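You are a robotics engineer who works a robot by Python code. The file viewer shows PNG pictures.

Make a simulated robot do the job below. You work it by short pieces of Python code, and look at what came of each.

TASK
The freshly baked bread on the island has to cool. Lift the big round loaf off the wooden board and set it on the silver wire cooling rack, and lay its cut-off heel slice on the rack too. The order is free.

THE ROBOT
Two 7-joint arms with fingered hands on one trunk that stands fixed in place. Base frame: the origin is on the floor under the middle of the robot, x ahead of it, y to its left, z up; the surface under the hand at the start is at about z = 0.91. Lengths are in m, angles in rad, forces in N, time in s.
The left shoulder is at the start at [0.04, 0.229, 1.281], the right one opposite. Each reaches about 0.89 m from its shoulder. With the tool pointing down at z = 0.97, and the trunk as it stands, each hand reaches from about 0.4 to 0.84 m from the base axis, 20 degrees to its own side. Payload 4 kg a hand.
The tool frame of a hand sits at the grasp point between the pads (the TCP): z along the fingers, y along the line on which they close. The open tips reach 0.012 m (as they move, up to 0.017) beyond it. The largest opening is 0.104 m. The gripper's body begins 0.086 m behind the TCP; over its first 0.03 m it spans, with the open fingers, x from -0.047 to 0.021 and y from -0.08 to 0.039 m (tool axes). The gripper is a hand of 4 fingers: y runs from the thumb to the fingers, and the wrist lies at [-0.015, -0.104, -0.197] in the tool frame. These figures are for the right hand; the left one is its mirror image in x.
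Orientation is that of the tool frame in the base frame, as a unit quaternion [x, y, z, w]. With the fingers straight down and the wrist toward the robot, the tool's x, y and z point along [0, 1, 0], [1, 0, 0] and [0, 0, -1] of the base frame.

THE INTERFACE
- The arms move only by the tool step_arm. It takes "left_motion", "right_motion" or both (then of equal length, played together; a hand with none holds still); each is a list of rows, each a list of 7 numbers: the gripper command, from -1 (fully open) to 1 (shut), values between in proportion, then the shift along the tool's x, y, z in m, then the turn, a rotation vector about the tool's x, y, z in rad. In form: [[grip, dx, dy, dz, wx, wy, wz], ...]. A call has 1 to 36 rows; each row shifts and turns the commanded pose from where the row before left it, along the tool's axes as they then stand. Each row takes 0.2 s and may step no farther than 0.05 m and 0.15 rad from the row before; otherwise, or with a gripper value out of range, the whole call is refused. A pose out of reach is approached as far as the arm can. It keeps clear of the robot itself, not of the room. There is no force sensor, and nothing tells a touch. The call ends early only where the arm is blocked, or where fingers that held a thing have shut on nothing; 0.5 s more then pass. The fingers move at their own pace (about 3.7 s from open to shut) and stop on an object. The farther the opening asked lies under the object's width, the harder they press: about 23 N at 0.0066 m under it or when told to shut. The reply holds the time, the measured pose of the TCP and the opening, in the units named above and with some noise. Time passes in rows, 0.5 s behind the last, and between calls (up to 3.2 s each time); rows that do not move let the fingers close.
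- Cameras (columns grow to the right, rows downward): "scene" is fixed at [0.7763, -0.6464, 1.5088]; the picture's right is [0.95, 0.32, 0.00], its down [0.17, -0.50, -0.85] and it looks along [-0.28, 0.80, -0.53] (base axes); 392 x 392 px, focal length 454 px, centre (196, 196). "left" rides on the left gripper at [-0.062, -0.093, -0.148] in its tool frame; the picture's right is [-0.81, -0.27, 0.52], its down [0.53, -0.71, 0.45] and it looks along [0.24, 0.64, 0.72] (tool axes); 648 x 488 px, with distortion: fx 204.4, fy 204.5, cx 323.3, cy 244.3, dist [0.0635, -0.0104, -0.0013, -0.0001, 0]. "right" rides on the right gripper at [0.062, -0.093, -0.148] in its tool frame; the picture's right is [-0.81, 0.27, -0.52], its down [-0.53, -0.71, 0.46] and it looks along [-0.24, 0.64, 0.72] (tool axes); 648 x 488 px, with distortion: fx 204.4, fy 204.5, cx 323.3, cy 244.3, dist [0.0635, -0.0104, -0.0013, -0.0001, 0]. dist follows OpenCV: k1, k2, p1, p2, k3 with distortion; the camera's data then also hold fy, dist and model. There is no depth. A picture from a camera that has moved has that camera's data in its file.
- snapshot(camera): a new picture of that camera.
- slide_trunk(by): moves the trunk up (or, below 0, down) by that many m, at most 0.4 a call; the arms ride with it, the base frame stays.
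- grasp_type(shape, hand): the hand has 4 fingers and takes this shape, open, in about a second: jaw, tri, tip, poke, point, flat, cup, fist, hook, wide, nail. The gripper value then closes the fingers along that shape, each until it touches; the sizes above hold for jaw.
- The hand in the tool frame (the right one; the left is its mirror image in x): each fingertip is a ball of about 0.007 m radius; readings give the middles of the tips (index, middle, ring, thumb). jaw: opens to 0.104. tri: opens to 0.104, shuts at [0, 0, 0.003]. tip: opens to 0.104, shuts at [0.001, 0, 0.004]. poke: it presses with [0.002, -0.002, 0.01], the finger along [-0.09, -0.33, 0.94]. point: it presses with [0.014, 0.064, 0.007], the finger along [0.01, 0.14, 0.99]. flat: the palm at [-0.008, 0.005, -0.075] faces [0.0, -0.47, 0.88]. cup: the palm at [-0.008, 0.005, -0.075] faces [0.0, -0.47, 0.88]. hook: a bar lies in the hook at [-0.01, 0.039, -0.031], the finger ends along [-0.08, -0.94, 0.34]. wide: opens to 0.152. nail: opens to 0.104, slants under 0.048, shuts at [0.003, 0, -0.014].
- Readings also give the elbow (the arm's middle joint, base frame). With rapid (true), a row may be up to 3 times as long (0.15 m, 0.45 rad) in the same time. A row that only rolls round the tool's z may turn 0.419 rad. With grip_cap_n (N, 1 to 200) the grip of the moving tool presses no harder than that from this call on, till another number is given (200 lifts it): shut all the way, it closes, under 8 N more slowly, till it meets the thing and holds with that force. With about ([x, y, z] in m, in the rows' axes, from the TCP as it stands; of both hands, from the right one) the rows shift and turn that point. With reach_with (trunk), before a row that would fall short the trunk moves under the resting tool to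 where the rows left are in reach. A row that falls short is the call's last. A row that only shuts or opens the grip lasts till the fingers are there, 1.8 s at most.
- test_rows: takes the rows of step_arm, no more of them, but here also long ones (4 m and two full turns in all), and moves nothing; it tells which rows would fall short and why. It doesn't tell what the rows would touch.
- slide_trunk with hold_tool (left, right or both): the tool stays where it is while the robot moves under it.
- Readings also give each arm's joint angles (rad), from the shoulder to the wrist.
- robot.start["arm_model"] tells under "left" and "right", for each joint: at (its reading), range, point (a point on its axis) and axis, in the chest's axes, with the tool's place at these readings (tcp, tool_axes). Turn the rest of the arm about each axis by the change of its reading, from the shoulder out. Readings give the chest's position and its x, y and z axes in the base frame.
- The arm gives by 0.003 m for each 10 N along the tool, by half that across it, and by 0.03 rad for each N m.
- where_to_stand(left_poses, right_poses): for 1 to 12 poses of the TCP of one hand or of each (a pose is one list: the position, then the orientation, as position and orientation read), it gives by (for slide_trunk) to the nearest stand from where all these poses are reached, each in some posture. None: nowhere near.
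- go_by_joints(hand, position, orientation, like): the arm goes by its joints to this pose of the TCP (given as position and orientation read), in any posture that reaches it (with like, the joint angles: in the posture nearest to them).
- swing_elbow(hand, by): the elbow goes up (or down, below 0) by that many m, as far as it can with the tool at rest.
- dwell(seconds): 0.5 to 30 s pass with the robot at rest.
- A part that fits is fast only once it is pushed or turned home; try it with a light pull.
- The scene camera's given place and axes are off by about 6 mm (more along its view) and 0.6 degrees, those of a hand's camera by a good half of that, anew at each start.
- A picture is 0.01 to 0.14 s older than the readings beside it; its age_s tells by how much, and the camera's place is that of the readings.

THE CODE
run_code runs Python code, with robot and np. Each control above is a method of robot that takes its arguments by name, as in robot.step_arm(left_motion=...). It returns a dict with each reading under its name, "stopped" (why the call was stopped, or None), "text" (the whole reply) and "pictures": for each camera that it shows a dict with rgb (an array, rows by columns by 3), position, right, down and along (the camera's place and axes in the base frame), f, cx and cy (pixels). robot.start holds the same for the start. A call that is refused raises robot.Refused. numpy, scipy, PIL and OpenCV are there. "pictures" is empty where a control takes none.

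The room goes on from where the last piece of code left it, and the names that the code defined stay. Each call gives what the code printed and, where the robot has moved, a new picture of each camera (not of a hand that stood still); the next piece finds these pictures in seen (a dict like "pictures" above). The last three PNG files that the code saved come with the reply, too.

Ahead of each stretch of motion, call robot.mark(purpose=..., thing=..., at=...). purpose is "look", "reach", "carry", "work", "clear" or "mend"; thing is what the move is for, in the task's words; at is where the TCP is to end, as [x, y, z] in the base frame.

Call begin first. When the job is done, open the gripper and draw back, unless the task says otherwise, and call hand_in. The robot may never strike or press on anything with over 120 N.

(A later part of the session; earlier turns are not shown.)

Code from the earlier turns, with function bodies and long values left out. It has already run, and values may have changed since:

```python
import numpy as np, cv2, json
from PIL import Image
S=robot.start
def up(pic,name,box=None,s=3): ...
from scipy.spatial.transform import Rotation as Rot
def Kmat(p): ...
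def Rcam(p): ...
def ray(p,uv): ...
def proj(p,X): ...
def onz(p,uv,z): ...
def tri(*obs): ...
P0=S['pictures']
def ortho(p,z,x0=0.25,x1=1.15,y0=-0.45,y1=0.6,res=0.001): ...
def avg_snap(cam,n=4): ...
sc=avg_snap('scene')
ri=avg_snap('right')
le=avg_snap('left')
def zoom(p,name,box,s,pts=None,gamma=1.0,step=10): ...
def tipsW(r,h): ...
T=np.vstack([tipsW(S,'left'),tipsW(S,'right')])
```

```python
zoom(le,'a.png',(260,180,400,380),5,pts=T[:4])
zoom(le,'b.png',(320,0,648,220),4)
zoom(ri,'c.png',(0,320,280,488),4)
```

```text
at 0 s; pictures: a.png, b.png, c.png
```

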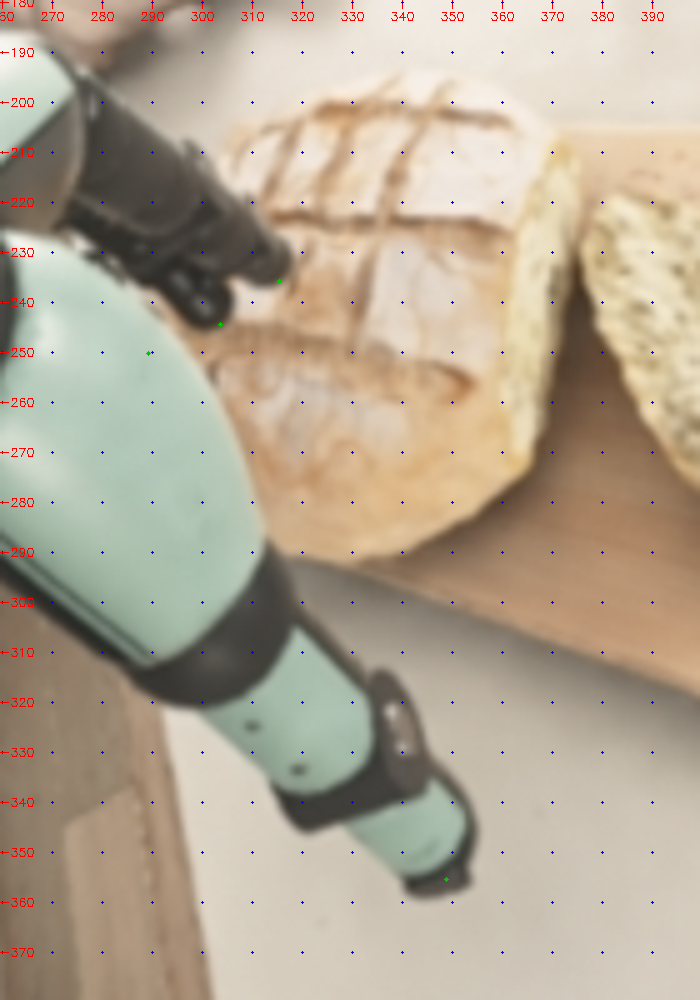

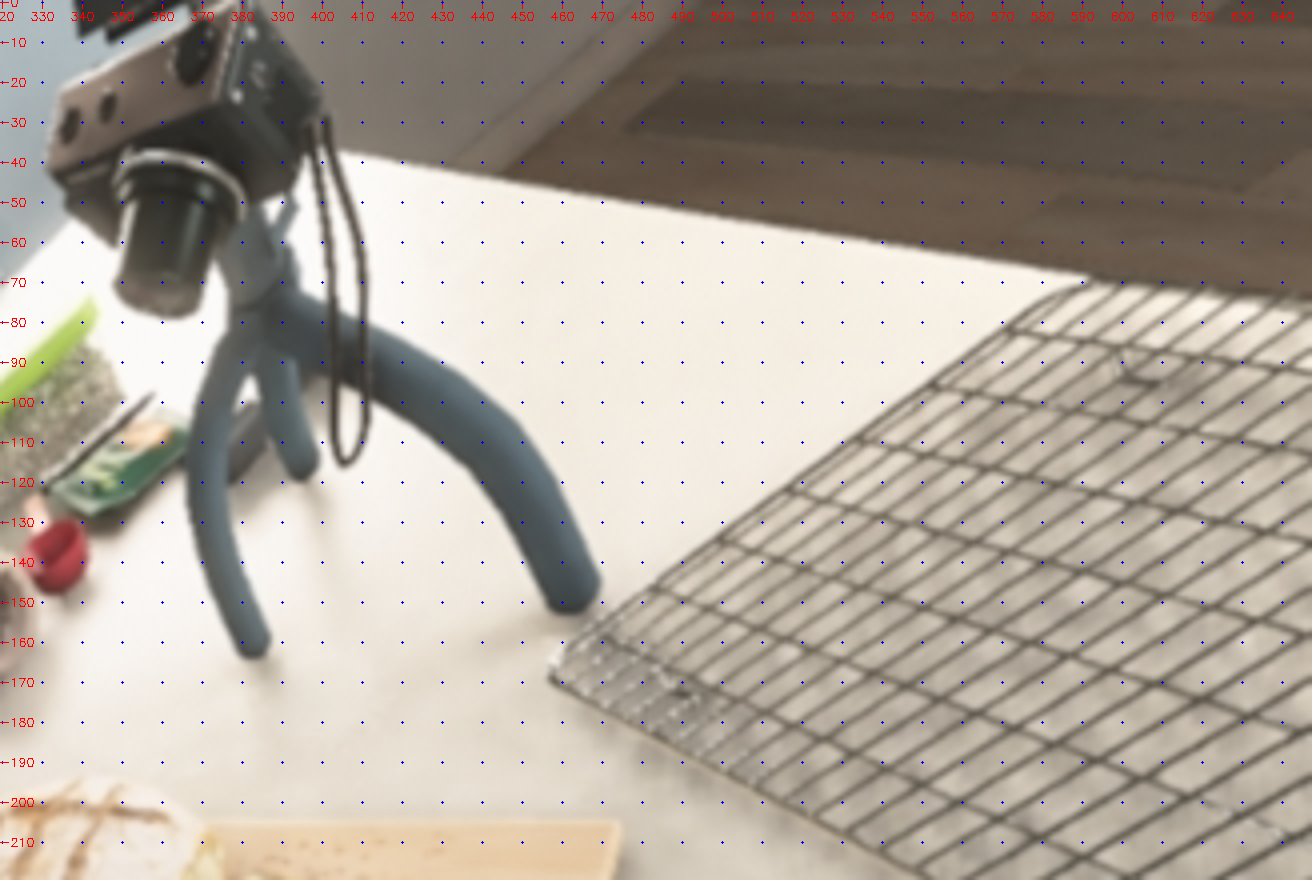

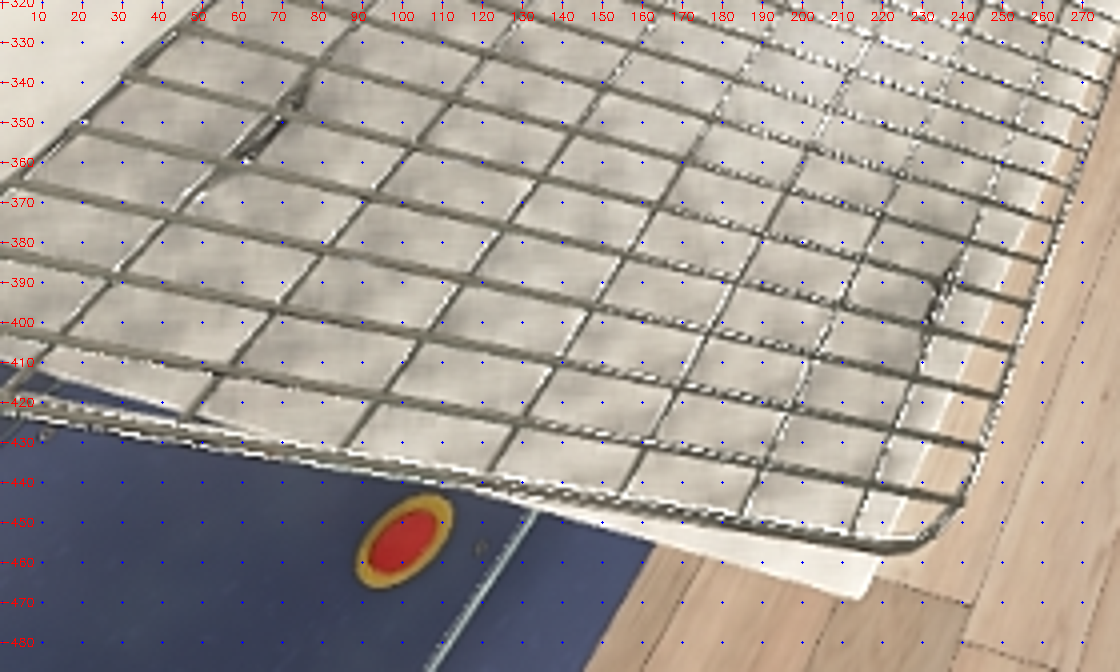

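```python
from scipy.optimize import least_squares
cams={'s':sc,'r':ri,'l':le}
known=[('s',T[3],(218.3,82.5)),('s',T[0],(270,89.5)),('s',T[7],(112.5,203.3)),('s',T[6],(187,230.7)),
('r',T[4],(332.5,238.8)),('r',T[5],(345,247.3)),('r',T[6],(358.5,253)),('l',T[0],(313,231.5)),('l',T[1],(301,240.3))]
F={}
fs=[(319.3,278.6),(319.5,291),(319.5,304),(319.3,318),(319,333),(319,349),(318.5,367)]
fr=[(225.5,181),(240,189.5),(254,197.5),(267,205.5),(279,213.5),(291,221),(302,228)]
fl=[(468,158),(483,146),(498,134.5),(515,122),(533,109),(552,95.5),(571,81.5)]
for i in range(7): F[f'rf{i}']={'s':fs[i],'r':fr[i],'l':fl[i]}
ns=[(117,245),(110.5,255.5),(104,266),(97,277.5),(90,289.5),(82,302.5),(74,317)]
nr=[(0,420),(45,426),(84,433),(120,439),(154,444.5),(184.5,450),(212,455)]
for i in range(1,7): F[f'rn{i}']={'s':ns[i],'r':nr[i]}
F['b0']={'s':(269.3,246),'r':(154.5,187.7),'l':(474.3,205)}
F['b1']={'s':(213,190.5),'l':(448.5,335.5)}
F['i0']={'s':(62.5,329.5),'r':(215,469.5)}
F['A']={'s':(327,183),'r':(81,57),'l':(363,205)}
F['B']={'s':(304,172),'r':(19,42),'l':(362,226)}
F['C']={'s':(287,163.5),'l':(354,256.5)}
F['D']={'s':(338,172),'r':(69,24),'l':(345,202)}
F['E']={'s':(320,157),'l':(336,224)}
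F['F']={'s':(326,200),'r':(103,88),'l':(373,208)}
F['G']={'s':(280,178),'l':(364,273)}
F['foot']={'s':(337,289.5),'r':(239,179),'l':(462.5,146.5)}
def adj(p,d):
    q=dict(p); R=Rot.from_rotvec(d[3:6]); q['position']=p['position']+d[:3]
    for k in ('right','down','along'): q[k]=R.apply(p[k])
    return q
names=list(F)
X0=np.array([tri(*[(cams[c],uv) for c,uv in F[n].items()])[0] for n in names])
def res(x):
    cs={c:adj(cams[c],x[6*i:6*i+6]) for i,c in enumerate('srl')}
    X=x[18:].reshape(-1,3); r=[]
    for i,s in enumerate((1,0.6,0.6)):
        r+=list(x[6*i:6*i+3]/(0.005*s))+list(x[6*i+3:6*i+6]/(0.009*s))
    for c,P,uv in known: r+=list((proj(cs[c],P)[0]-uv)/1.0)
    for n,P in zip(names,X):
        for c,uv in F[n].items(): r+=list((proj(cs[c],P)[0]-uv)/(0.8 if n[0] in 'rb' else 1.8))
    z=np.array([P[2] for n,P in zip(names,X) if n[0]=='r']); r+=list((z-z.mean())/0.0007)
    r.append((X[names.index('b0')][2]-X[names.index('b1')][2])/0.001)
    return np.array(r)
sol=least_squares(res,np.r_[np.zeros(18),X0.ravel()],loss='soft_l1')
print(sol.cost,sol.x[:18].reshape(3,6))
for n,P in zip(names,sol.x[18:].reshape(-1,3)): print(n,P)
DC={c:sol.x[6*i:6*i+6] for i,c in enumerate('srl')}
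sc2,ri2,le2=[adj(cams[c],DC[c]) for c in 'srl']
# corrections in camera axes for later pictures
CORR={n:(Rcam(cams[c])@DC[c][:3],Rcam(cams[c])@DC[c][3:]) for n,c in (('scene','s'),('right','r'),('left','l'))}
def fix(p,n): return adj(p,np.r_[Rcam(p).T@CORR[n][0],Rcam(p).T@CORR[n][1]])
```

```text
15.179629342652746 [[-0.0065 -0.0017 -0.0088 -0.0042 -0.012  -0.004 ]
 [ 0.0008  0.0016  0.0018 -0.0034 -0.0022  0.0121]
 [-0.0046  0.0001 -0.0018 -0.0021  0.0026 -0.0009]]
rf0 [0.7905 0.016  0.9247]
rf1 [ 0.7943 -0.0164  0.9247]
rf2 [ 0.798  -0.0479  0.9246]
rf3 [ 0.8008 -0.0804  0.9246]
rf4 [ 0.8031 -0.1129  0.9246]
rf5 [ 0.8058 -0.1457  0.9246]
rf6 [ 0.8087 -0.1784  0.9245]
rn1 [ 0.4002 -0.0514  0.9246]
rn2 [ 0.4025 -0.0832  0.9247]
rn3 [ 0.405  -0.1154  0.9246]
rn4 [ 0.408  -0.1482  0.9247]
rn5 [ 0.4105 -0.1809  0.9248]
rn6 [ 0.4132 -0.2132  0.9246]
b0 [0.6859 0.0787 0.9263]
b1 [0.5167 0.2439 0.9262]
i0 [ 0.4004 -0.2293  0.9068]
A [0.7715 0.2414 1.0002]
B [0.7201 0.2637 1.0071]
C [0.677  0.3053 0.9976]
D [0.7902 0.2682 1.0203]
E [0.7468 0.3039 1.0266]
F [0.7776 0.2256 0.9661]
G [0.6631 0.311  0.9516]
foot [0.8242 0.0019 0.922 ]
at 0 s; pictures: none, as the robot has not moved
```

```python
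sil={'s':[(279,172),(281,160),(286,152.5),(298,146),(310,142),(320,140),(330,139.3),(340,141.3),(350,143.8),(360,147.7),(368,154),(376,163),(381,172),(384,182),(383,191),(378,199),(370,205),(360,209),(350,210.7),(338,210),(326,208)],
'l':[(364,274),(356,281),(348,286),(340,290),(330,292),(320,290.5),(306,207),(315,203),(330,196),(342,193.5),(352,194.5),(362,199),(370,205)],
'r':[(80,2),(90,10),(100,20),(110,32),(120,48),(127,62),(129,72),(127,86),(115,91),(102,96)]}
C2={'s':sc2,'r':ri2,'l':le2}
XL=dict(zip(names,sol.x[18:].reshape(-1,3)))
ZB=0.926
def impl(q,P):
    cx,cy,a,b,z0,h,n1,n2=q; th=np.radians(45)
    d=P[...,:2]-[cx,cy]; u=d@[np.cos(th),np.sin(th)]; v=d@[-np.sin(th),np.cos(th)]
    r=np.sqrt((u/a)**2+(v/b)**2); dz=P[...,2]-z0
    upv=(r**n1+np.abs(dz/h)**n1)**(1/n1); lo=(r**n2+np.abs(dz/(z0-ZB))**n2)**(1/n2)
    return np.where(dz>0,upv,lo)-1
rays=[ray(C2[c],uv) for c in sil for uv in sil[c]]
ts=np.linspace(0.25,1.4,1200)
RP=np.array([o+ts[:,None]*v for o,v in rays])
def r2(q):
    r=list(impl(q,RP).min(1)*0.1/0.002)
    r+=list(impl(q,np.array([XL[k] for k in 'ABCDEFG']))*0.1/0.003)
    r+=[(q[6]-2.1)/0.3,(q[7]-2.8)/0.5,(q[2]-q[3])/0.02]
    return np.array(r)
s2=least_squares(r2,[0.77,0.33,0.12,0.11,0.96,0.07,2,2.5]); QL=s2.x; print(QL,s2.cost, s2.fun.round(1))
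def loafpts(q,nz=7,na=48):
    cx,cy,a,b,z0,h,n1,n2=q; th=np.radians(45); out=[]
    for z in np.r_[np.linspace(ZB+0.002,z0,4),np.linspace(z0,z0+h*0.98,nz)[1:]]:
        dz=z-z0; r=(1-abs(dz/h)**n1)**(1/n1) if dz>0 else (1-abs(dz/(z0-ZB))**n2)**(1/n2)
        for t in np.linspace(0,2*np.pi,na,endpoint=False):
            u=a*r*np.cos(t);v=b*r*np.sin(t); out.append([cx+u*np.cos(th)-v*np.sin(th),cy+u*np.sin(th)+v*np.cos(th),z])
    return np.array(out)
LP=loafpts(QL)
zoom(sc2,'a.png',(205,125,392,260),6,gamma=2,pts=LP)
zoom(le2,'b.png',(260,180,490,345),5,pts=LP)
ims=[np.hstack([ortho(p,z,0.52,0.82,0.14,0.34,0.0006) for p in (sc2,ri2,le2)]) for z in (0.95,0.962)]
Image.fromarray(np.vstack(ims)).save('c.png')
```

```text
[0.7759 0.3461 0.119  0.1227 0.9594 0.0769 2.001  3.0021] 17.384847914878574 [-0.4  1.   1.6 -0.4 -0.8 -0.2  0.8 -0.1  0.3  1.  -0.  -0.7 -0.6  0.4
  0.8  0.5  0.7  1.3  1.5  0.4 -0.5 -0.  -0.1 -0.2  0.2 -0.2 -1.6  0.7
 -1.9 -1.2 -0.1  0.1 -0.3 -0.2 -0.7 -0.1  0.1 -0.  -0.3  0.3  0.3  0.6
 -1.9 -2.   0.6  1.3  0.8  0.9 -0.9  0.  -0.3 -0.3  0.4 -0.2]
at 0 s; pictures: a.png, b.png, c.png
```

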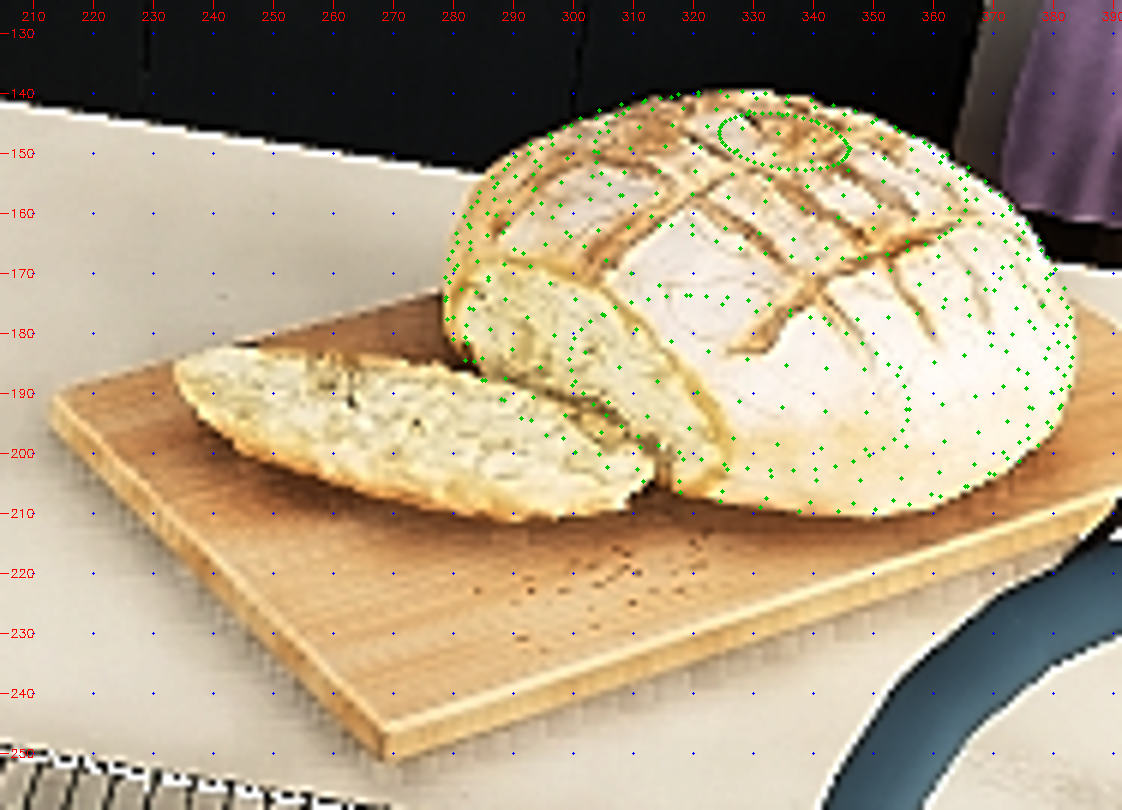

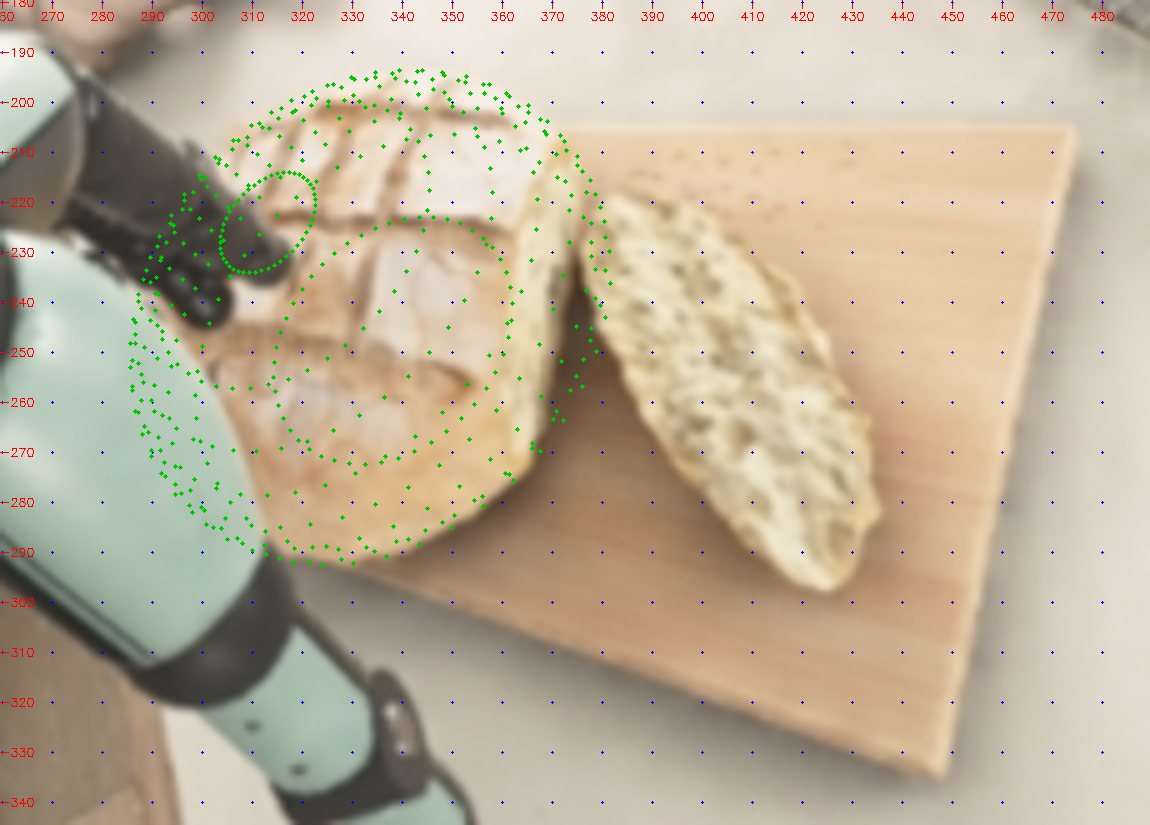

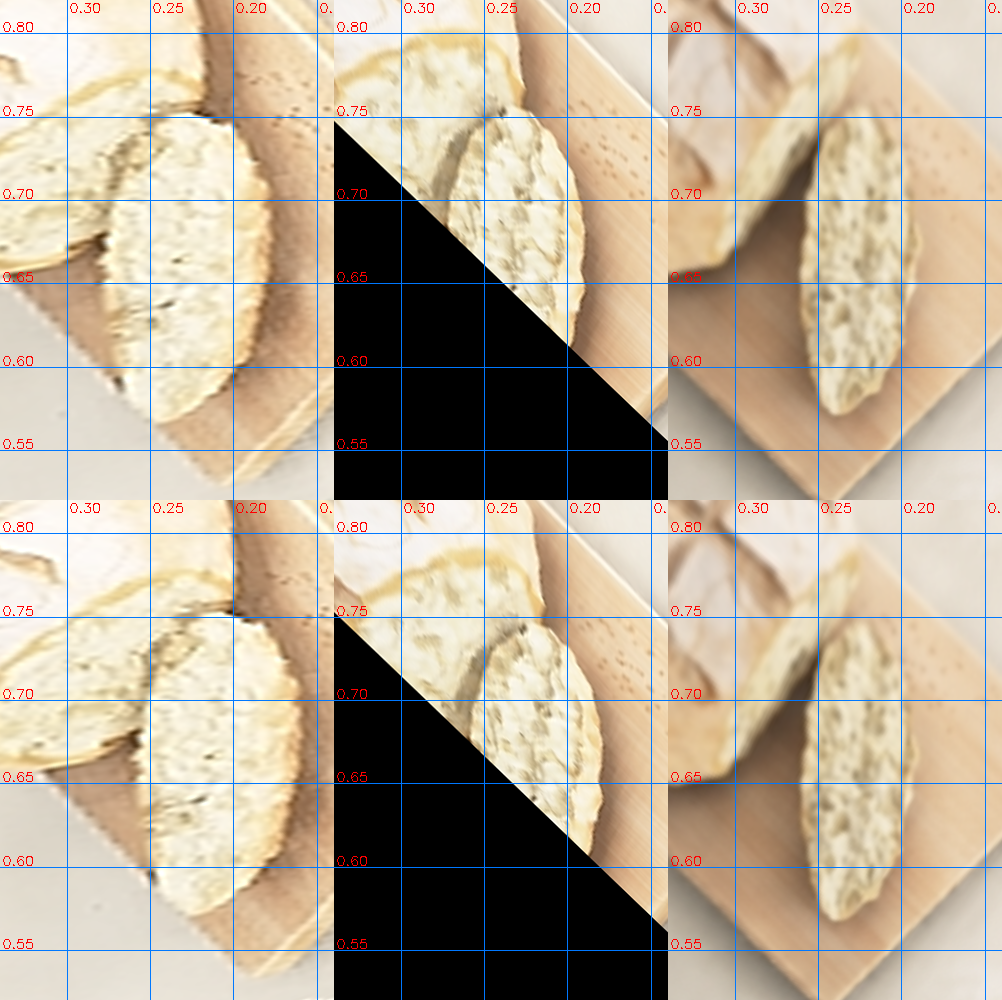

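```python
AM=S['arm_model']
def fk(h,q,chest=None,axes=None):
    m=AM[h]; chest=np.array(S['chest position'] if chest is None else chest); A=np.array(S['chest axes'] if axes is None else axes).T
    R=np.eye(3);t=np.zeros(3);pts=[]
    for i in range(7):
        p=np.array(m['point'][i]);a=np.array(m['axis'][i]);a=a/np.linalg.norm(a)
        pts.append(R@p+t)
        Ri=Rot.from_rotvec(a*(q[i]-m['at'][i])).as_matrix()
        t=R@(p-Ri@p)+t; R=R@Ri
    return A@(R@np.array(m['tcp'])+t)+chest, A@R@np.array(m['tool_axes']).T, np.array(pts)@A.T+chest
for h in ('left','right'):
    p,R,pts=fk(h,S[h+'_joint angles']); print(p,S[h+'_position']);print(R);print(pts); print('wrist in tool',R.T@(pts[5]-p),R.T@(pts[6]-p))
def ony(p,uv,y):
    o,v=ray(p,uv); return o+v*(y-o[1])/v[1]
Rr=Rot.from_quat(S['right_orientation'])
for n,uv,x in (('ring mcp',(162,172),-0.034),('pip',(181,204),-0.038),('dip',(186.5,223),-0.035),('tip',(187,230.7),-0.028),('mid mcp',(173,165),-0.011),('mid pip',(194,200),-0.018),('th ip',(115,193),-0.007),('th mcp',(124,170),0.0)):
    print(n,Rr.inv().apply(ony(sc2,uv,S['right_position'][1]+x)-S['right_position']))
print('knee',ony(sc2,(42,203),0.1),ony(sc2,(42,203),0.0),ony(sc2,(66,325),0.1))
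def toolR(z,y):
    z=np.array(z,float);z/=np.linalg.norm(z);y=np.array(y,float);y-=z*(y@z);y/=np.linalg.norm(y)
    return Rot.from_matrix(np.array([np.cross(y,z),y,z]).T)
def hd(a,p=0):
    a=np.radians(a);p=np.radians(p);return np.array([np.cos(a)*np.cos(p),np.sin(a)*np.cos(p),-np.sin(p)])
def pose(p,R): return [float(v) for v in list(p)+list(R.as_quat())]
print(robot.where_to_stand(right_poses=[pose([0.655,0.226,0.94],toolR([0,0,-1],[0,1,0]))])['text'])
print(robot.where_to_stand(left_poses=[pose([0.655,0.226,0.94],toolR([0,0,-1],[0,-1,0]))])['text'])
for a in (53,63,73):
  for pt in (20,30,40):
    print(a,pt,robot.where_to_stand(right_poses=[pose([0.725,0.255,0.965],toolR(hd(a,pt),hd(a-90)))])['text'])
```

```text
[0.5462 0.309  1.178 ] [0.5607, 0.3087, 1.1707]
[[-0.0013  0.9999  0.0105]
 [ 1.      0.0014  0.0015]
 [ 0.0015  0.0105 -0.9999]]
[[0.0403 0.158  1.2815]
 [0.0403 0.229  1.2815]
 [0.088  0.3197 1.2679]
 [0.225  0.5194 1.2476]
 [0.3091 0.4706 1.2885]
 [0.4396 0.3235 1.3741]
 [0.4732 0.3236 1.3306]]
wrist in tool [ 0.015  -0.1045 -0.1972] [ 0.015  -0.0714 -0.1534]
[ 0.5385 -0.1853  1.1584] [0.5535, -0.1845, 1.1523]
[[ 0.0008  0.9999  0.0111]
 [ 1.     -0.0007 -0.0014]
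 [-0.0014  0.0111 -0.9999]]
[[ 0.0403 -0.1578  1.2815]
 [ 0.0403 -0.2288  1.2815]
 [ 0.1066 -0.3081  1.2834]
 [ 0.284  -0.4739  1.2943]
 [ 0.3502 -0.3946  1.3159]
 [ 0.4319 -0.2     1.3545]
 [ 0.4655 -0.2001  1.311 ]]
wrist in tool [-0.015  -0.1044 -0.1973] [-0.015  -0.0713 -0.1534]
ring mcp [-0.0341  0.0315 -0.0834]
pip [-0.038   0.0565 -0.0461]
dip [-0.0349  0.0623 -0.0174]
tip [-0.0279  0.0604 -0.0001]
mid mcp [-0.0111  0.0364 -0.0819]
mid pip [-0.018   0.0661 -0.0417]
th ip [-0.0071 -0.0501 -0.0211]
th mcp [-0.0001 -0.0373 -0.0553]
knee [0.1308 0.1    0.8936] [0.2162 0.     0.9747] [0.1265 0.1    0.4658]
by: None
by: None
53 20 by: -0.3
53 30 by: None
53 40 by: None
63 20 by: -0.2
63 30 by: None
63 40 by: None
73 20 by: -0.2
73 30 by: None
73 40 by: None
at 0 s; pictures: scene
```

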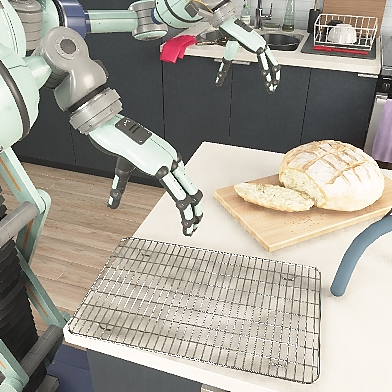

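```python
RC=Rot.from_rotvec([0,0.0113,0]).as_matrix()
CH0=RC@np.array(S['chest position'])+np.array([0.0015,0,0]); AX0=(RC@np.array(S['chest axes']).T).T
def rv(a,t):
    K=np.array([[0,-a[2],a[1]],[a[2],0,-a[0]],[-a[1],a[0],0]]);return np.eye(3)+np.sin(t)*K+(1-np.cos(t))*K@K
MM={h:dict(p=np.array(AM[h]['point']),a=np.array(AM[h]['axis'])/np.linalg.norm(AM[h]['axis'],axis=1)[:,None],at=np.array(AM[h]['at']),rg=np.array(AM[h]['range']),tcp=np.array(AM[h]['tcp']),ta=np.array(AM[h]['tool_axes']).T) for h in ('left','right')}
def FK(h,q,dz=0):
    m=MM[h];R=np.eye(3);t=np.zeros(3);pts=[];axs=[]
    for i in range(7):
        p=m['p'][i];pts.append(R@p+t);axs.append(R@m['a'][i]);Ri=rv(m['a'][i],q[i]-m['at'][i]);t=R@(p-Ri@p)+t;R=R@Ri
    A=AX0.T;c=CH0+[0,0,dz]
    return A@(R@m['tcp']+t)+c,A@R@m['ta'],np.array(pts)@A.T+c,np.array(axs)@A.T
def IK(h,p,R,dz,q0,it=60,mar=0.03):
    q=np.array(q0,float);rg=MM[h]['rg'];Rm=R.as_matrix()
    for _ in range(it):
        pp,RR,pts,axs=FK(h,q,dz)
        e=np.r_[p-pp,0.25*Rot.from_matrix(Rm@RR.T).as_rotvec()]
        if np.linalg.norm(e)<2e-4:break
        J=np.vstack([np.cross(axs,pp-pts).T,0.25*axs.T])
        for k in range(2):
            dq=J.T@np.linalg.solve(J@J.T+4e-4*np.eye(6),e)
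            lock=((q<=rg[:,0]+mar+1e-6)&(dq<0))|((q>=rg[:,1]-mar-1e-6)&(dq>0))
            if not lock.any():break
            J[:,lock]=0
        dq*=min(1,0.3/max(1e-9,np.abs(dq).max()))
        q=np.clip(q+dq,rg[:,0]+mar,rg[:,1]-mar)
    return q,np.linalg.norm(e),pts
for h in ('left','right'): print(FK(h,S[h+'_joint angles'])[0],S[h+'_position'])
for q4 in (0.04,0.2,0.4,0.6,0.8,1.0):
    q=np.array(S['right_joint angles']);q[3]=q4;pts=FK('right',q)[2];print(q4,np.linalg.norm(pts[5]-pts[1]))
from scipy.spatial.transform import Slerp
def track(h,q,p0,R0,p1,R1,dz0,dz1,n=12):
    sl=Slerp([0,1],Rot.concatenate([R0,R1]));worst=0
    for s in np.linspace(0,1,n+1)[1:]:
        q,e,pts=IK(h,np.array(p0)*(1-s)+np.array(p1)*s,sl(s),dz0*(1-s)+dz1*s,q);worst=max(worst,e)
    return q,e,worst,pts
def fromstart(h,p,R,dz):
    q,e,w,pts=track(h,S[h+'_joint angles'],S[h+'_position'],Rot.from_quat(S[h+'_orientation']),p,R,0,dz)
    return f"err {e:.3f} worst {w:.3f} q {q.round(2)} elbow {pts[3].round(2)} wrist {pts[5].round(2)} d {np.linalg.norm(pts[5]-pts[1]):.3f}"
for h,yy in (('right',1),('left',1),('left',-1)):
    for pt in (90,75,60):
        R=toolR(hd(0,pt),[0,yy,0]);p=[0.655,0.226,0.94]
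        print(h,yy,pt,robot.where_to_stand(**{h+'_poses':[pose(p,R)]})['text'],fromstart(h,p,R,-0.1))
```

```text
[0.561  0.309  1.1717] [0.5607, 0.3087, 1.1707]
[ 0.5531 -0.1853  1.1522] [0.5535, -0.1845, 1.1523]
0.04 0.661186745046596
0.2 0.6628814198776316
0.4 0.6590496515766608
0.6 0.6486457139845943
0.8 0.6317742144785755
1.0 0.6086048609804088
right 1 90 by: None err 0.135 worst 0.135 q [ 1.85 -0.1  -2.19  1.16 -1.52  0.28 -2.97] elbow [ 0.4  -0.19  1.2 ] wrist [0.54 0.08 1.13] d 0.580
right 1 75 by: None err 0.098 worst 0.098 q [ 1.96 -0.24 -2.44  1.14 -1.48  0.08 -2.97] elbow [ 0.39 -0.16  1.24] wrist [0.55 0.09 1.12] d 0.586
right 1 60 by: None err 0.040 worst 0.040 q [ 1.99 -0.37 -2.54  1.1  -1.46 -0.02 -2.97] elbow [ 0.38 -0.12  1.25] wrist [0.54 0.11 1.11] d 0.594
left 1 90 by: -0.1 err 0.000 worst 0.000 q [ 1.48  0.34 -1.51  1.1   0.98 -1.97  2.23] elbow [0.39 0.32 1.15] wrist [0.64 0.12 1.14] d 0.595
left 1 75 by: -0.1 err 0.000 worst 0.000 q [ 1.36  0.45 -1.37  1.39  0.73 -1.98  2.42] elbow [0.37 0.35 1.11] wrist [0.59 0.12 1.13] d 0.546
left 1 60 by: -0.1 err 0.000 worst 0.000 q [ 1.17  0.5  -1.2   1.6   0.41 -1.98  2.51] elbow [0.35 0.37 1.06] wrist [0.54 0.12 1.1 ] d 0.505
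left -1 90 by: None err 0.000 worst 0.000 q [ 1.29  0.53 -1.    0.88  1.73 -1.54 -1.29] elbow [0.36 0.38 1.11] wrist [0.67 0.33 1.14] d 0.624
left -1 75 by: -0.1 err 0.000 worst 0.000 q [ 1.19  0.7  -1.    1.24  1.69 -1.28 -1.27] elbow [0.32 0.43 1.09] wrist [0.62 0.33 1.13] d 0.573
left -1 60 by: -0.1 err 0.000 worst 0.000 q [ 1.12  0.84 -1.04  1.49  1.63 -0.99 -1.29] elbow [0.29 0.47 1.08] wrist [0.57 0.33 1.12] d 0.527
at 0 s; pictures: scene
```

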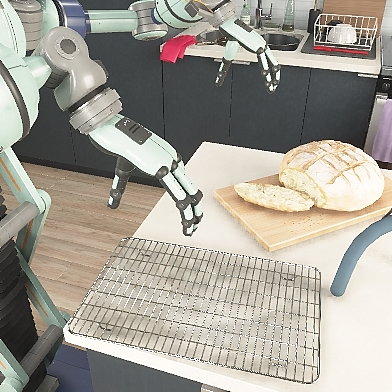

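```python
rng=np.random.default_rng(0)
def allik(h,p,R,dz,n=25):
    out=[];rg=MM[h]['rg'];best=9
    for _ in range(n):
        q0=rng.uniform(rg[:,0],rg[:,1]);q0[:4]=[rng.uniform(0.8,2),rng.uniform(-0.3,0.8),rng.uniform(-2.3,-0.5),1.0]
        q,e,pts=IK(h,np.array(p),R,dz,q0,it=100);best=min(best,e)
        if e<1e-3: out.append((q,pts))
    return out,best
for a,pt,dz in ((53,20,-0.2),(53,30,-0.15),(53,30,-0.2),(63,25,-0.18),(73,25,-0.18)):
    R=toolR(hd(a,pt),hd(a-90));p=[0.72,0.255,0.965]
    o,b=allik('right',p,R,dz);print(a,pt,dz,len(o),b)
    for q,pts in o[:6]: print('   ',q.round(2),pts[3].round(3),pts[5].round(3))
    print('  ',fromstart('right',p,R,dz))
def rows_to(p0,R0,p1,R1,g):
    return [float(g)]+[float(v) for v in R0.inv().apply(np.array(p1)-np.array(p0))]+[float(v) for v in (R0.inv()*R1).as_rotvec()]
r=robot.test_rows(right_motion=[rows_to(S['right_position'],Rr,[0.72,0.255,0.965+0.18],toolR(hd(63,25),hd(-27)),-1)]);print(r)
r=robot.test_rows(right_motion=[rows_to(S['right_position'],Rr,[0.66,0.18,0.965+0.18],toolR(hd(63,25),hd(-27)),-1)]);print(r)
```

```text
53 20 -0.2 23 1.1186369357395026e-05
    [ 1.07 -0.37 -0.88  0.96  2.83  0.94 -0.86] [ 0.338 -0.082  0.945] [0.522 0.166 1.018]
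    [ 1.55 -0.25 -1.74  0.96  0.3  -0.94  2.91] [ 0.383 -0.116  1.064] [0.522 0.166 1.018]
    [ 1.42 -0.24 -1.52  0.96  0.14 -0.97  2.76] [ 0.38  -0.118  1.03 ] [0.522 0.166 1.018]
    [ 1.17 -0.31 -1.08  0.96 -0.17 -0.97  2.43] [ 0.356 -0.099  0.966] [0.522 0.166 1.018]
    [ 1.56 -0.25 -1.77  0.96 -2.83  0.94 -0.21] [ 0.383 -0.115  1.068] [0.522 0.166 1.018]
    [ 1.83 -0.37 -2.26  0.96 -2.49  0.79  0.15] [ 0.364 -0.082  1.138] [0.522 0.166 1.018]
   err 0.000 worst 0.000 q [ 1.56 -0.25 -1.76  0.96 -2.83  0.94 -0.21] elbow [ 0.38 -0.11  1.07] wrist [0.52 0.17 1.02] d 0.613
53 30 -0.15 13 2.7070085592432346e-05
    [ 1.15 -0.36 -1.04  0.85 -0.11 -0.99  2.26] [ 0.347 -0.082  1.015] [0.529 0.175 1.051]
    [ 1.14 -0.37 -1.01  0.84 -0.14 -0.99  2.24] [ 0.345 -0.08   1.012] [0.529 0.175 1.051]
    [ 1.66 -0.36 -2.08  0.84 -2.45  0.84 -0.25] [ 0.37  -0.083  1.142] [0.529 0.175 1.051]
    [ 1.14 -0.37 -1.01  0.85 -0.14 -0.99  2.24] [ 0.345 -0.08   1.012] [0.529 0.175 1.051]
    [ 1.49 -0.3  -1.72  0.84 -2.72  0.94 -0.45] [ 0.375 -0.097  1.097] [0.529 0.175 1.051]
    [ 1.5  -0.3  -1.74  0.84  0.43 -0.93  2.7 ] [ 0.375 -0.097  1.1  ] [0.529 0.175 1.051]
   err 0.000 worst 0.000 q [ 1.42 -0.3  -1.59  0.84 -2.83  0.96 -0.53] elbow [ 0.37 -0.1   1.08] wrist [0.53 0.18 1.05] d 0.627
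53 30 -0.2 18 2.1206435390353043e-05
    [ 1.45 -0.29 -1.45  0.88 -2.83  1.03 -0.66] [ 0.376 -0.102  1.043] [0.529 0.175 1.051]
    [ 1.77 -0.34 -2.05  0.88 -2.34  0.85 -0.3 ] [ 0.369 -0.087  1.126] [0.529 0.175 1.051]
    [ 1.21 -0.37 -0.98  0.88 -0.07 -1.06  2.19] [ 0.353 -0.08   0.985] [0.529 0.175 1.051]
    [ 1.49 -0.29 -1.52  0.88 -2.77  1.02 -0.61] [ 0.377 -0.103  1.053] [0.529 0.175 1.051]
    [ 1.21 -0.37 -0.98  0.89 -0.07 -1.06  2.19] [ 0.353 -0.08   0.984] [0.529 0.175 1.051]
    [ 1.44 -0.29 -1.42  0.88  0.3  -1.03  2.47] [ 0.375 -0.102  1.039] [0.529 0.175 1.051]
   err 0.000 worst 0.000 q [ 1.45 -0.29 -1.44  0.88 -2.83  1.03 -0.66] elbow [ 0.38 -0.1   1.04] wrist [0.53 0.18 1.05] d 0.623
63 25 -0.18 16 1.5141601636165745e-05
    [ 1.49 -0.18 -1.64  0.97 -2.79  0.77 -0.5 ] [ 0.388 -0.137  1.067] [0.543 0.137 1.035]
    [ 1.63 -0.21 -1.9   0.97 -2.67  0.71 -0.29] [ 0.388 -0.13   1.106] [0.543 0.137 1.035]
    [ 1.12 -0.28 -0.96  0.97 -0.01 -0.84  2.09] [ 0.355 -0.11   0.972] [0.543 0.137 1.035]
    [ 1.34 -0.19 -1.38  0.97  0.22 -0.81  2.43] [ 0.381 -0.135  1.027] [0.543 0.137 1.035]
    [ 1.01 -0.37 -0.72  0.97 -0.15 -0.83  1.89] [ 0.333 -0.085  0.951] [0.543 0.137 1.035]
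    [ 1.03 -0.35 -0.76  0.97 -0.12 -0.83  1.92] [ 0.337 -0.09   0.954] [0.543 0.137 1.035]
   err 0.000 worst 0.000 q [ 1.44 -0.18 -1.56  0.97 -2.83  0.78 -0.56] elbow [ 0.39 -0.14  1.05] wrist [0.54 0.14 1.03] d 0.613
73 25 -0.18 18 5.783095076619858e-06
    [ 1.21 -0.18 -1.1   0.95 -2.83  0.66 -1.16] [ 0.373 -0.139  0.994] [0.566 0.108 1.035]
    [ 1.83 -0.28 -2.35  0.95  0.46 -0.35 -2.97] [ 0.377 -0.113  1.16 ] [0.566 0.108 1.035]
    [ 1.87 -0.32 -2.45  0.95  0.42 -0.33 -2.8 ] [ 0.371 -0.102  1.17 ] [0.566 0.108 1.035]
    [ 1.   -0.37 -0.58  0.95  0.1  -0.73  1.51] [ 0.333 -0.088  0.948] [0.566 0.108 1.035]
    [ 1.52 -0.13 -1.69  0.95 -2.67  0.54 -0.62] [ 0.393 -0.154  1.075] [0.566 0.108 1.035]
    [ 1.   -0.37 -0.57  0.95  0.1  -0.73  1.51] [ 0.333 -0.088  0.948] [0.566 0.108 1.035]
   err 0.000 worst 0.000 q [ 1.26 -0.16 -1.2   0.95 -2.8   0.65 -1.08] elbow [ 0.38 -0.15  1.01] wrist [0.57 0.11 1.03] d 0.615
{'stopped': None, 'text': 'every row is in reach\nright fingertips at the last pose, as now bent (base frame): [[0.773, 0.232, 1.149], [0.771, 0.226, 1.133], [0.766, 0.217, 1.119], [0.667, 0.282, 1.144]]', 'every row is in reach': '', 'right fingertips at the last pose, as now bent (base frame)': [[0.773, 0.232, 1.149], [0.771, 0.226, 1.133], [0.766, 0.217, 1.119], [0.667, 0.282, 1.144]], 'pictures': {}}
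{'stopped': None, 'text': 'every row is in reach\nright fingertips at the last pose, as now bent (base frame): [[0.713, 0.157, 1.149], [0.711, 0.151, 1.133], [0.706, 0.142, 1.12], [0.607, 0.207, 1.144]]', 'every row is in reach': '', 'right fingertips at the last pose, as now bent (base frame)': [[0.713, 0.157, 1.149], [0.711, 0.151, 1.133], [0.706, 0.142, 1.12], [0.607, 0.207, 1.144]], 'pictures': {}}
at 0 s; pictures: scene
```

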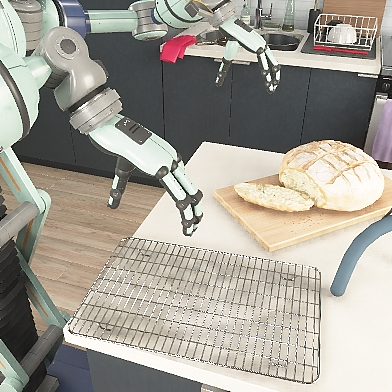

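```python
from scipy.interpolate import PchipInterpolator
CMD={h:(np.array(S[h+'_position']),Rot.from_quat(S[h+'_orientation'])) for h in ('left','right')}
def ease(n):
    s=np.arange(1,n+1)/n; return 0.25*s+0.75*(0.5-0.5*np.cos(np.pi*s))
def path(start,wps,n,ts=None):
    ps=[start]+wps
    if ts is None:
        d=[np.linalg.norm(np.array(b[0])-np.array(a[0]))+0.12*(a[1].inv()*b[1]).magnitude()+1e-6 for a,b in zip(ps,ps[1:])]
        t=np.r_[0,np.cumsum(d)];t/=t[-1]
    else: t=np.r_[0,ts]
    f=PchipInterpolator(t,np.array([p[0] for p in ps],float));sl=Slerp(t,Rot.concatenate([p[1] for p in ps]))
    return [(f(s),sl(s)) for s in np.clip(ease(n),0,1)]
def torows(start,poses,g):
    g=np.broadcast_to(g,len(poses));rows=[];a=start
    for b,gg in zip(poses,g): rows.append(rows_to(a[0],a[1],b[0],b[1],gg));a=b
    return rows
def stat(rows):
    r=np.array(rows);return len(r),np.linalg.norm(r[:,1:4],axis=1).max().round(4),np.linalg.norm(r[:,4:],axis=1).max().round(3)
def Rz(a): return Rot.from_rotvec([0,0,np.radians(a)])
a7=np.radians(7)
RS=Rz(-2)*toolR([0,np.sin(a7),-np.cos(a7)],[0,-1,0])
RP_=Rz(97)*RS
pS=np.array([0.659,0.225,0.947]);pP=np.array([0.470,-0.114,0.949])
seq=[(pS+[0,0,0.07],RS),(pS,RS),(pS+[-0.015,-0.01,0.07],RS),(pP+[0,0,0.06],RP_),(pP,RP_)]
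print(robot.test_rows(left_motion=torows(CMD['left'],seq,-1))['text'])
q=S['left_joint angles'];a=CMD['left']
for b in seq:
    q,e,w,pts=track('left',q,*a,*b,0,0);a=b;print(round(w,4),q.round(2),pts[3].round(2),pts[5].round(2))
# loaf
LC=np.array([0.776,0.346,0.96]);LD=np.array([0.665,-0.093,0.96])
def flatR(f,n):
    f=np.array(f);n=np.array(n)-f*(np.array(n)@f);n/=np.linalg.norm(n)
    return toolR(0.47*f+0.88*n,0.88*f-0.47*n)
RL=flatR(hd(5,35),hd(-85));tipL=np.array([0.011,0.085,-0.013])
pL=np.array([0.835,0.458,0.955])-RL.apply(tipL)
RR=toolR(hd(53,30),hd(-37));pR=np.array([0.722,0.255,0.965])
for dz in (-0.12,-0.15,-0.18):
  for rot in (0,-20,15):
    up_=np.array([0,0,-dz])
    def rigid(p,R,c,a): return (c+Rz(a).apply(p-LC),Rz(a)*R)
    cs=[(LC,0),(LC+[-0.01,-0.01,0.05],0),(np.array([0.68,0.15,1.02]),rot/2),(LD+[0,0,0.05],rot),(LD,rot)]
    sL=[(pL+[-0.02,0.03,0.05],RL)]+[rigid(pL,RL,c,a) for c,a in cs]; sR=[(pR+[-0.04,-0.05,0.03],RR)]+[rigid(pR,RR,c,a) for c,a in cs]
    print(dz,rot,robot.test_rows(left_motion=torows(CMD['left'],[(p+up_,R) for p,R in sL],-1),right_motion=torows(CMD['right'],[(p+up_,R) for p,R in sR],-1))['text'].split('\n')[0:2])
    if dz==-0.15:
      for h,sq in (('left',sL),('right',sR)):
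        q=S[h+'_joint angles'];a=CMD[h];d0=0
        for b in sq:
            q,e,w,pts=track(h,q,*a,*b,d0,dz);a=b;d0=dz;print('   ',h,round(w,4),q.round(2),pts[3].round(2),pts[5].round(2),np.linalg.norm(pts[5]-pts[1]).round(3))
```

```text
every row is in reach
left fingertips at the last pose, as now bent (base frame): [[0.527, -0.114, 0.938], [0.526, -0.097, 0.937], [0.526, -0.08, 0.941], [0.411, -0.119, 0.953]]
0.0001 [ 1.3   0.48 -1.06  0.84  1.64 -1.54 -1.31] [0.37 0.36 1.21] [0.68 0.3  1.23]
0.0001 [ 1.22  0.43 -1.08  0.74  1.62 -1.45 -1.42] [0.36 0.35 1.18] [0.68 0.3  1.16]
0.0002 [ 1.27  0.52 -1.06  0.98  1.64 -1.52 -1.23] [0.36 0.38 1.2 ] [0.66 0.29 1.23]
0.0001 [ 1.14  0.   -1.32  1.72  0.6  -1.88  1.52] [0.37 0.2  1.14] [ 0.39 -0.11  1.22]
0.0 [ 1.06  0.02 -1.4   1.67  0.52 -1.77  1.54] [0.36 0.21 1.11] [ 0.39 -0.11  1.16]
-0.12 0 ['every row is in reach', 'left fingertips at the last pose, as now bent (base frame): [[0.722, -0.008, 1.098], [0.713, -0.009, 1.083], [0.702, -0.006, 1.07], [0.639, -0.07, 1.152]]']
-0.12 -20 ['every row is in reach', 'left fingertips at the last pose, as now bent (base frame): [[0.747, -0.033, 1.098], [0.739, -0.031, 1.083], [0.73, -0.024, 1.07], [0.648, -0.062, 1.152]]']
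-0.12 15 ['every row is in reach', 'left fingertips at the last pose, as now bent (base frame): [[0.698, 0.004, 1.098], [0.69, 0.001, 1.083], [0.679, 0.001, 1.07], [0.633, -0.077, 1.152]]']
-0.15 0 ['every row is in reach', 'left fingertips at the last pose, as now bent (base frame): [[0.722, -0.008, 1.128], [0.713, -0.009, 1.113], [0.702, -0.006, 1.1], [0.639, -0.07, 1.182]]']
    left 0.0001 [ 1.24  0.8  -0.63  0.84  1.51 -1.04  1.17] [0.3  0.46 1.07] [0.6  0.54 1.15] 0.627
    left 0.0001 [ 1.18  0.73 -0.65  0.81  1.5  -0.94  1.15] [0.31 0.44 1.05] [0.62 0.51 1.1 ] 0.631
    left 0.0001 [ 1.23  0.78 -0.67  0.93  1.46 -0.99  1.29] [0.31 0.46 1.06] [0.61 0.5  1.15] 0.617
    left 0.0 [ 1.08  0.86 -0.77  1.73  1.04 -1.01  2.12] [0.28 0.48 1.03] [0.52 0.32 1.16] 0.476
    left 0.0 [ 1.17  0.35 -0.97  1.72  0.56 -1.23  2.54] [0.37 0.32 1.01] [0.51 0.07 1.15] 0.478
    left 0.0 [ 1.08  0.37 -1.    1.71  0.49 -1.15  2.56] [0.35 0.33 0.99] [0.51 0.07 1.1 ] 0.479
    right 0.0001 [ 1.45 -0.06 -1.55  1.3  -2.83  1.18 -0.5 ] [ 0.4  -0.18  1.09] [0.49 0.13 1.08] 0.563
    right 0.0002 [ 1.42 -0.3  -1.58  0.83 -2.83  0.95 -0.54] [ 0.37 -0.1   1.08] [0.53 0.18 1.05] 0.629
    right 0.0001 [ 1.5  -0.23 -1.54  0.99 -2.77  1.06 -0.58] [ 0.38 -0.12  1.1 ] [0.52 0.17 1.1 ] 0.61
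    right 0.0 [ 1.49  0.4  -1.53  1.9  -2.79  1.33 -0.48] [ 0.38 -0.33  1.1 ] [ 0.44 -0.02  1.11] 0.433
    right 0.0 [ 1.47  1.1  -1.54  2.16 -2.71  0.9  -0.65] [ 0.24 -0.52  1.11] [ 0.42 -0.26  1.1 ] 0.367
    right 0.0002 [ 1.09  1.07 -1.25  2.13 -2.83  0.9  -0.73] [ 0.23 -0.52  1.05] [ 0.42 -0.26  1.05] 0.374
-0.15 -20 ['every row is in reach', 'left fingertips at the last pose, as now bent (base frame): [[0.747, -0.033, 1.128], [0.739, -0.031, 1.113], [0.73, -0.024, 1.1], [0.648, -0.062, 1.182]]']
    left 0.0001 [ 1.24  0.8  -0.63  0.84  1.51 -1.04  1.17] [0.3  0.46 1.07] [0.6  0.54 1.15] 0.627
    left 0.0001 [ 1.18  0.73 -0.65  0.81  1.5  -0.94  1.15] [0.31 0.44 1.05] [0.62 0.51 1.1 ] 0.631
    left 0.0001 [ 1.23  0.78 -0.67  0.93  1.46 -0.99  1.29] [0.31 0.46 1.06] [0.61 0.5  1.15] 0.617
    left 0.0 [ 1.1   0.81 -0.75  1.57  1.28 -0.98  1.78] [0.29 0.47 1.03] [0.55 0.34 1.16] 0.511
    left 0.0 [ 1.21  0.36 -0.93  1.47  1.01 -0.98  1.99] [0.37 0.33 1.03] [0.57 0.12 1.15] 0.53
    left 0.0 [ 1.13  0.37 -0.95  1.47  0.97 -0.9   1.97] [0.36 0.33 1.  ] [0.57 0.12 1.1 ] 0.531
    right 0.0001 [ 1.45 -0.06 -1.55  1.3  -2.83  1.18 -0.5 ] [ 0.4  -0.18  1.09] [0.49 0.13 1.08] 0.563
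    right 0.0002 [ 1.42 -0.3  -1.58  0.83 -2.83  0.95 -0.54] [ 0.37 -0.1   1.08] [0.53 0.18 1.05] 0.629
    right 0.0001 [ 1.5  -0.23 -1.54  0.99 -2.77  1.06 -0.58] [ 0.38 -0.12  1.1 ] [0.52 0.17 1.1 ] 0.61
    right 0.0002 [ 1.49  0.27 -1.54  1.9  -2.81  1.6  -0.36] [ 0.4  -0.29  1.1 ] [0.41 0.02 1.11] 0.435
    right 0.0 [ 1.46  0.89 -1.54  2.3  -2.83  1.55 -0.35] [ 0.3  -0.48  1.1 ] [ 0.38 -0.17  1.1 ] 0.327
    right 0.0002 [ 1.98  0.7  -2.31  2.27 -2.83  1.4   0.2 ] [ 0.32 -0.43  1.22] [ 0.38 -0.17  1.05] 0.336
-0.15 15 ['every row is in reach', 'left fingertips at the last pose, as now bent (base frame): [[0.698, 0.004, 1.128], [0.69, 0.001, 1.113], [0.679, 0.001, 1.1], [0.633, -0.077, 1.182]]']
    left 0.0001 [ 1.24  0.8  -0.63  0.84  1.51 -1.04  1.17] [0.3  0.46 1.07] [0.6  0.54 1.15] 0.627
    left 0.0001 [ 1.18  0.73 -0.65  0.81  1.5  -0.94  1.15] [0.31 0.44 1.05] [0.62 0.51 1.1 ] 0.631
    left 0.0001 [ 1.23  0.78 -0.67  0.93  1.46 -0.99  1.29] [0.31 0.46 1.06] [0.61 0.5  1.15] 0.617
    left 0.0 [ 1.06  0.86 -0.78  1.83  0.86 -1.09  2.35] [0.28 0.48 1.03] [0.5  0.29 1.16] 0.452
    left 0.0 [ 1.18  0.27 -1.03  1.79  0.34 -1.51  2.81] [0.37 0.3  1.01] [0.47 0.03 1.15] 0.461
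    left 0.0 [ 1.09  0.29 -1.08  1.79  0.26 -1.43  2.85] [0.36 0.3  0.99] [0.47 0.03 1.1 ] 0.462
    right 0.0001 [ 1.45 -0.06 -1.55  1.3  -2.83  1.18 -0.5 ] [ 0.4  -0.18  1.09] [0.49 0.13 1.08] 0.563
    right 0.0002 [ 1.42 -0.3  -1.58  0.83 -2.83  0.95 -0.54] [ 0.37 -0.1   1.08] [0.53 0.18 1.05] 0.629
    right 0.0001 [ 1.5  -0.23 -1.54  0.99 -2.77  1.06 -0.58] [ 0.38 -0.12  1.1 ] [0.52 0.17 1.1 ] 0.61
    right 0.0 [ 1.49  0.47 -1.53  1.87 -2.74  1.12 -0.58] [ 0.38 -0.36  1.1 ] [ 0.46 -0.05  1.11] 0.441
    right 0.0002 [ 1.59  1.12 -1.67  1.93 -2.35  0.46 -1.07] [ 0.23 -0.53  1.13] [ 0.47 -0.32  1.1 ] 0.427
    right 0.0002 [ 1.43  1.11 -1.62  1.9  -2.54  0.41 -0.96] [ 0.23 -0.52  1.1 ] [ 0.47 -0.32  1.05] 0.434
-0.18 0 ['every row is in reach', 'left fingertips at the last pose, as now bent (base frame): [[0.722, -0.008, 1.158], [0.713, -0.009, 1.143], [0.702, -0.006, 1.13], [0.638, -0.07, 1.212]]']
-0.18 -20 ['every row is in reach', 'left fingertips at the last pose, as now bent (base frame): [[0.747, -0.033, 1.158], [0.739, -0.031, 1.143], [0.73, -0.024, 1.13], [0.648, -0.063, 1.212]]']
-0.18 15 ['every row is in reach', 'left fingertips at the last pose, as now bent (base frame): [[0.698, 0.004, 1.158], [0.69, 0.001, 1.143], [0.679, 0.001, 1.13], [0.633, -0.077, 1.212]]']
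at 0 s; pictures: scene
```

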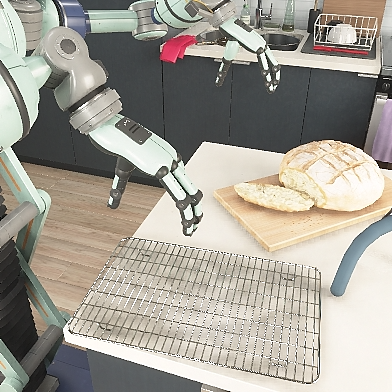

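```python
LAST=dict(S)
def show(r):
    LAST.update({k:v for k,v in r.items() if k!='pictures'})
    print('t',r.get('time'),'stopped',r['stopped'],'chest',r.get('chest position'))
    for h in ('left','right'):
        if h+'_position' not in r: continue
        p=np.array(r[h+'_position']);R=Rot.from_quat(r[h+'_orientation'])
        print(h,p,'dpos',p-CMD[h][0],'drot',(R*CMD[h][1].inv()).as_rotvec(),'w',r[h+'_gripper_width'],'\n   q',r[h+'_joint angles'],'elbow',r[h+'_elbow'],'\n   tips',r[h+'_fingertips'])
def go(left=None,right=None,gl=-1,gr=-1,**kw):
    a={}
    if left: a['left_motion']=torows(CMD['left'],left,gl);print('L',stat(a['left_motion']))
    if right: a['right_motion']=torows(CMD['right'],right,gr);print('R',stat(a['right_motion']))
    r=robot.step_arm(**a,**kw)
    if left: CMD['left']=left[-1]
    if right: CMD['right']=right[-1]
    show(r);return r
robot.mark(purpose='reach',thing='heel slice',at=[float(v) for v in pS])
r=go(left=path(CMD['left'],[(pS+[-0.015,0.01,0.115],Rz(12)*RS),(pS+[0,0,0.06],RS)],16),gl=-0.85)
print(r['text'])
lp=fix(r['pictures']['left'],'left')
up(lp,'a.png',s=2)
```

```text
L (16, np.float64(0.019), np.float64(0.156))
Traceback (most recent call last):
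  File "code12", line 19, in <module>
    r=go(left=path(CMD['left'],[(pS+[-0.015,0.01,0.115],Rz(12)*RS),(pS+[0,0,0.06],RS)],16),gl=-0.85)
  File "code12", line 14, in go
    r=robot.step_arm(**a,**kw)
Refused: row 7 steps farther than a row can; nothing moved
at 0 s; pictures: scene
```

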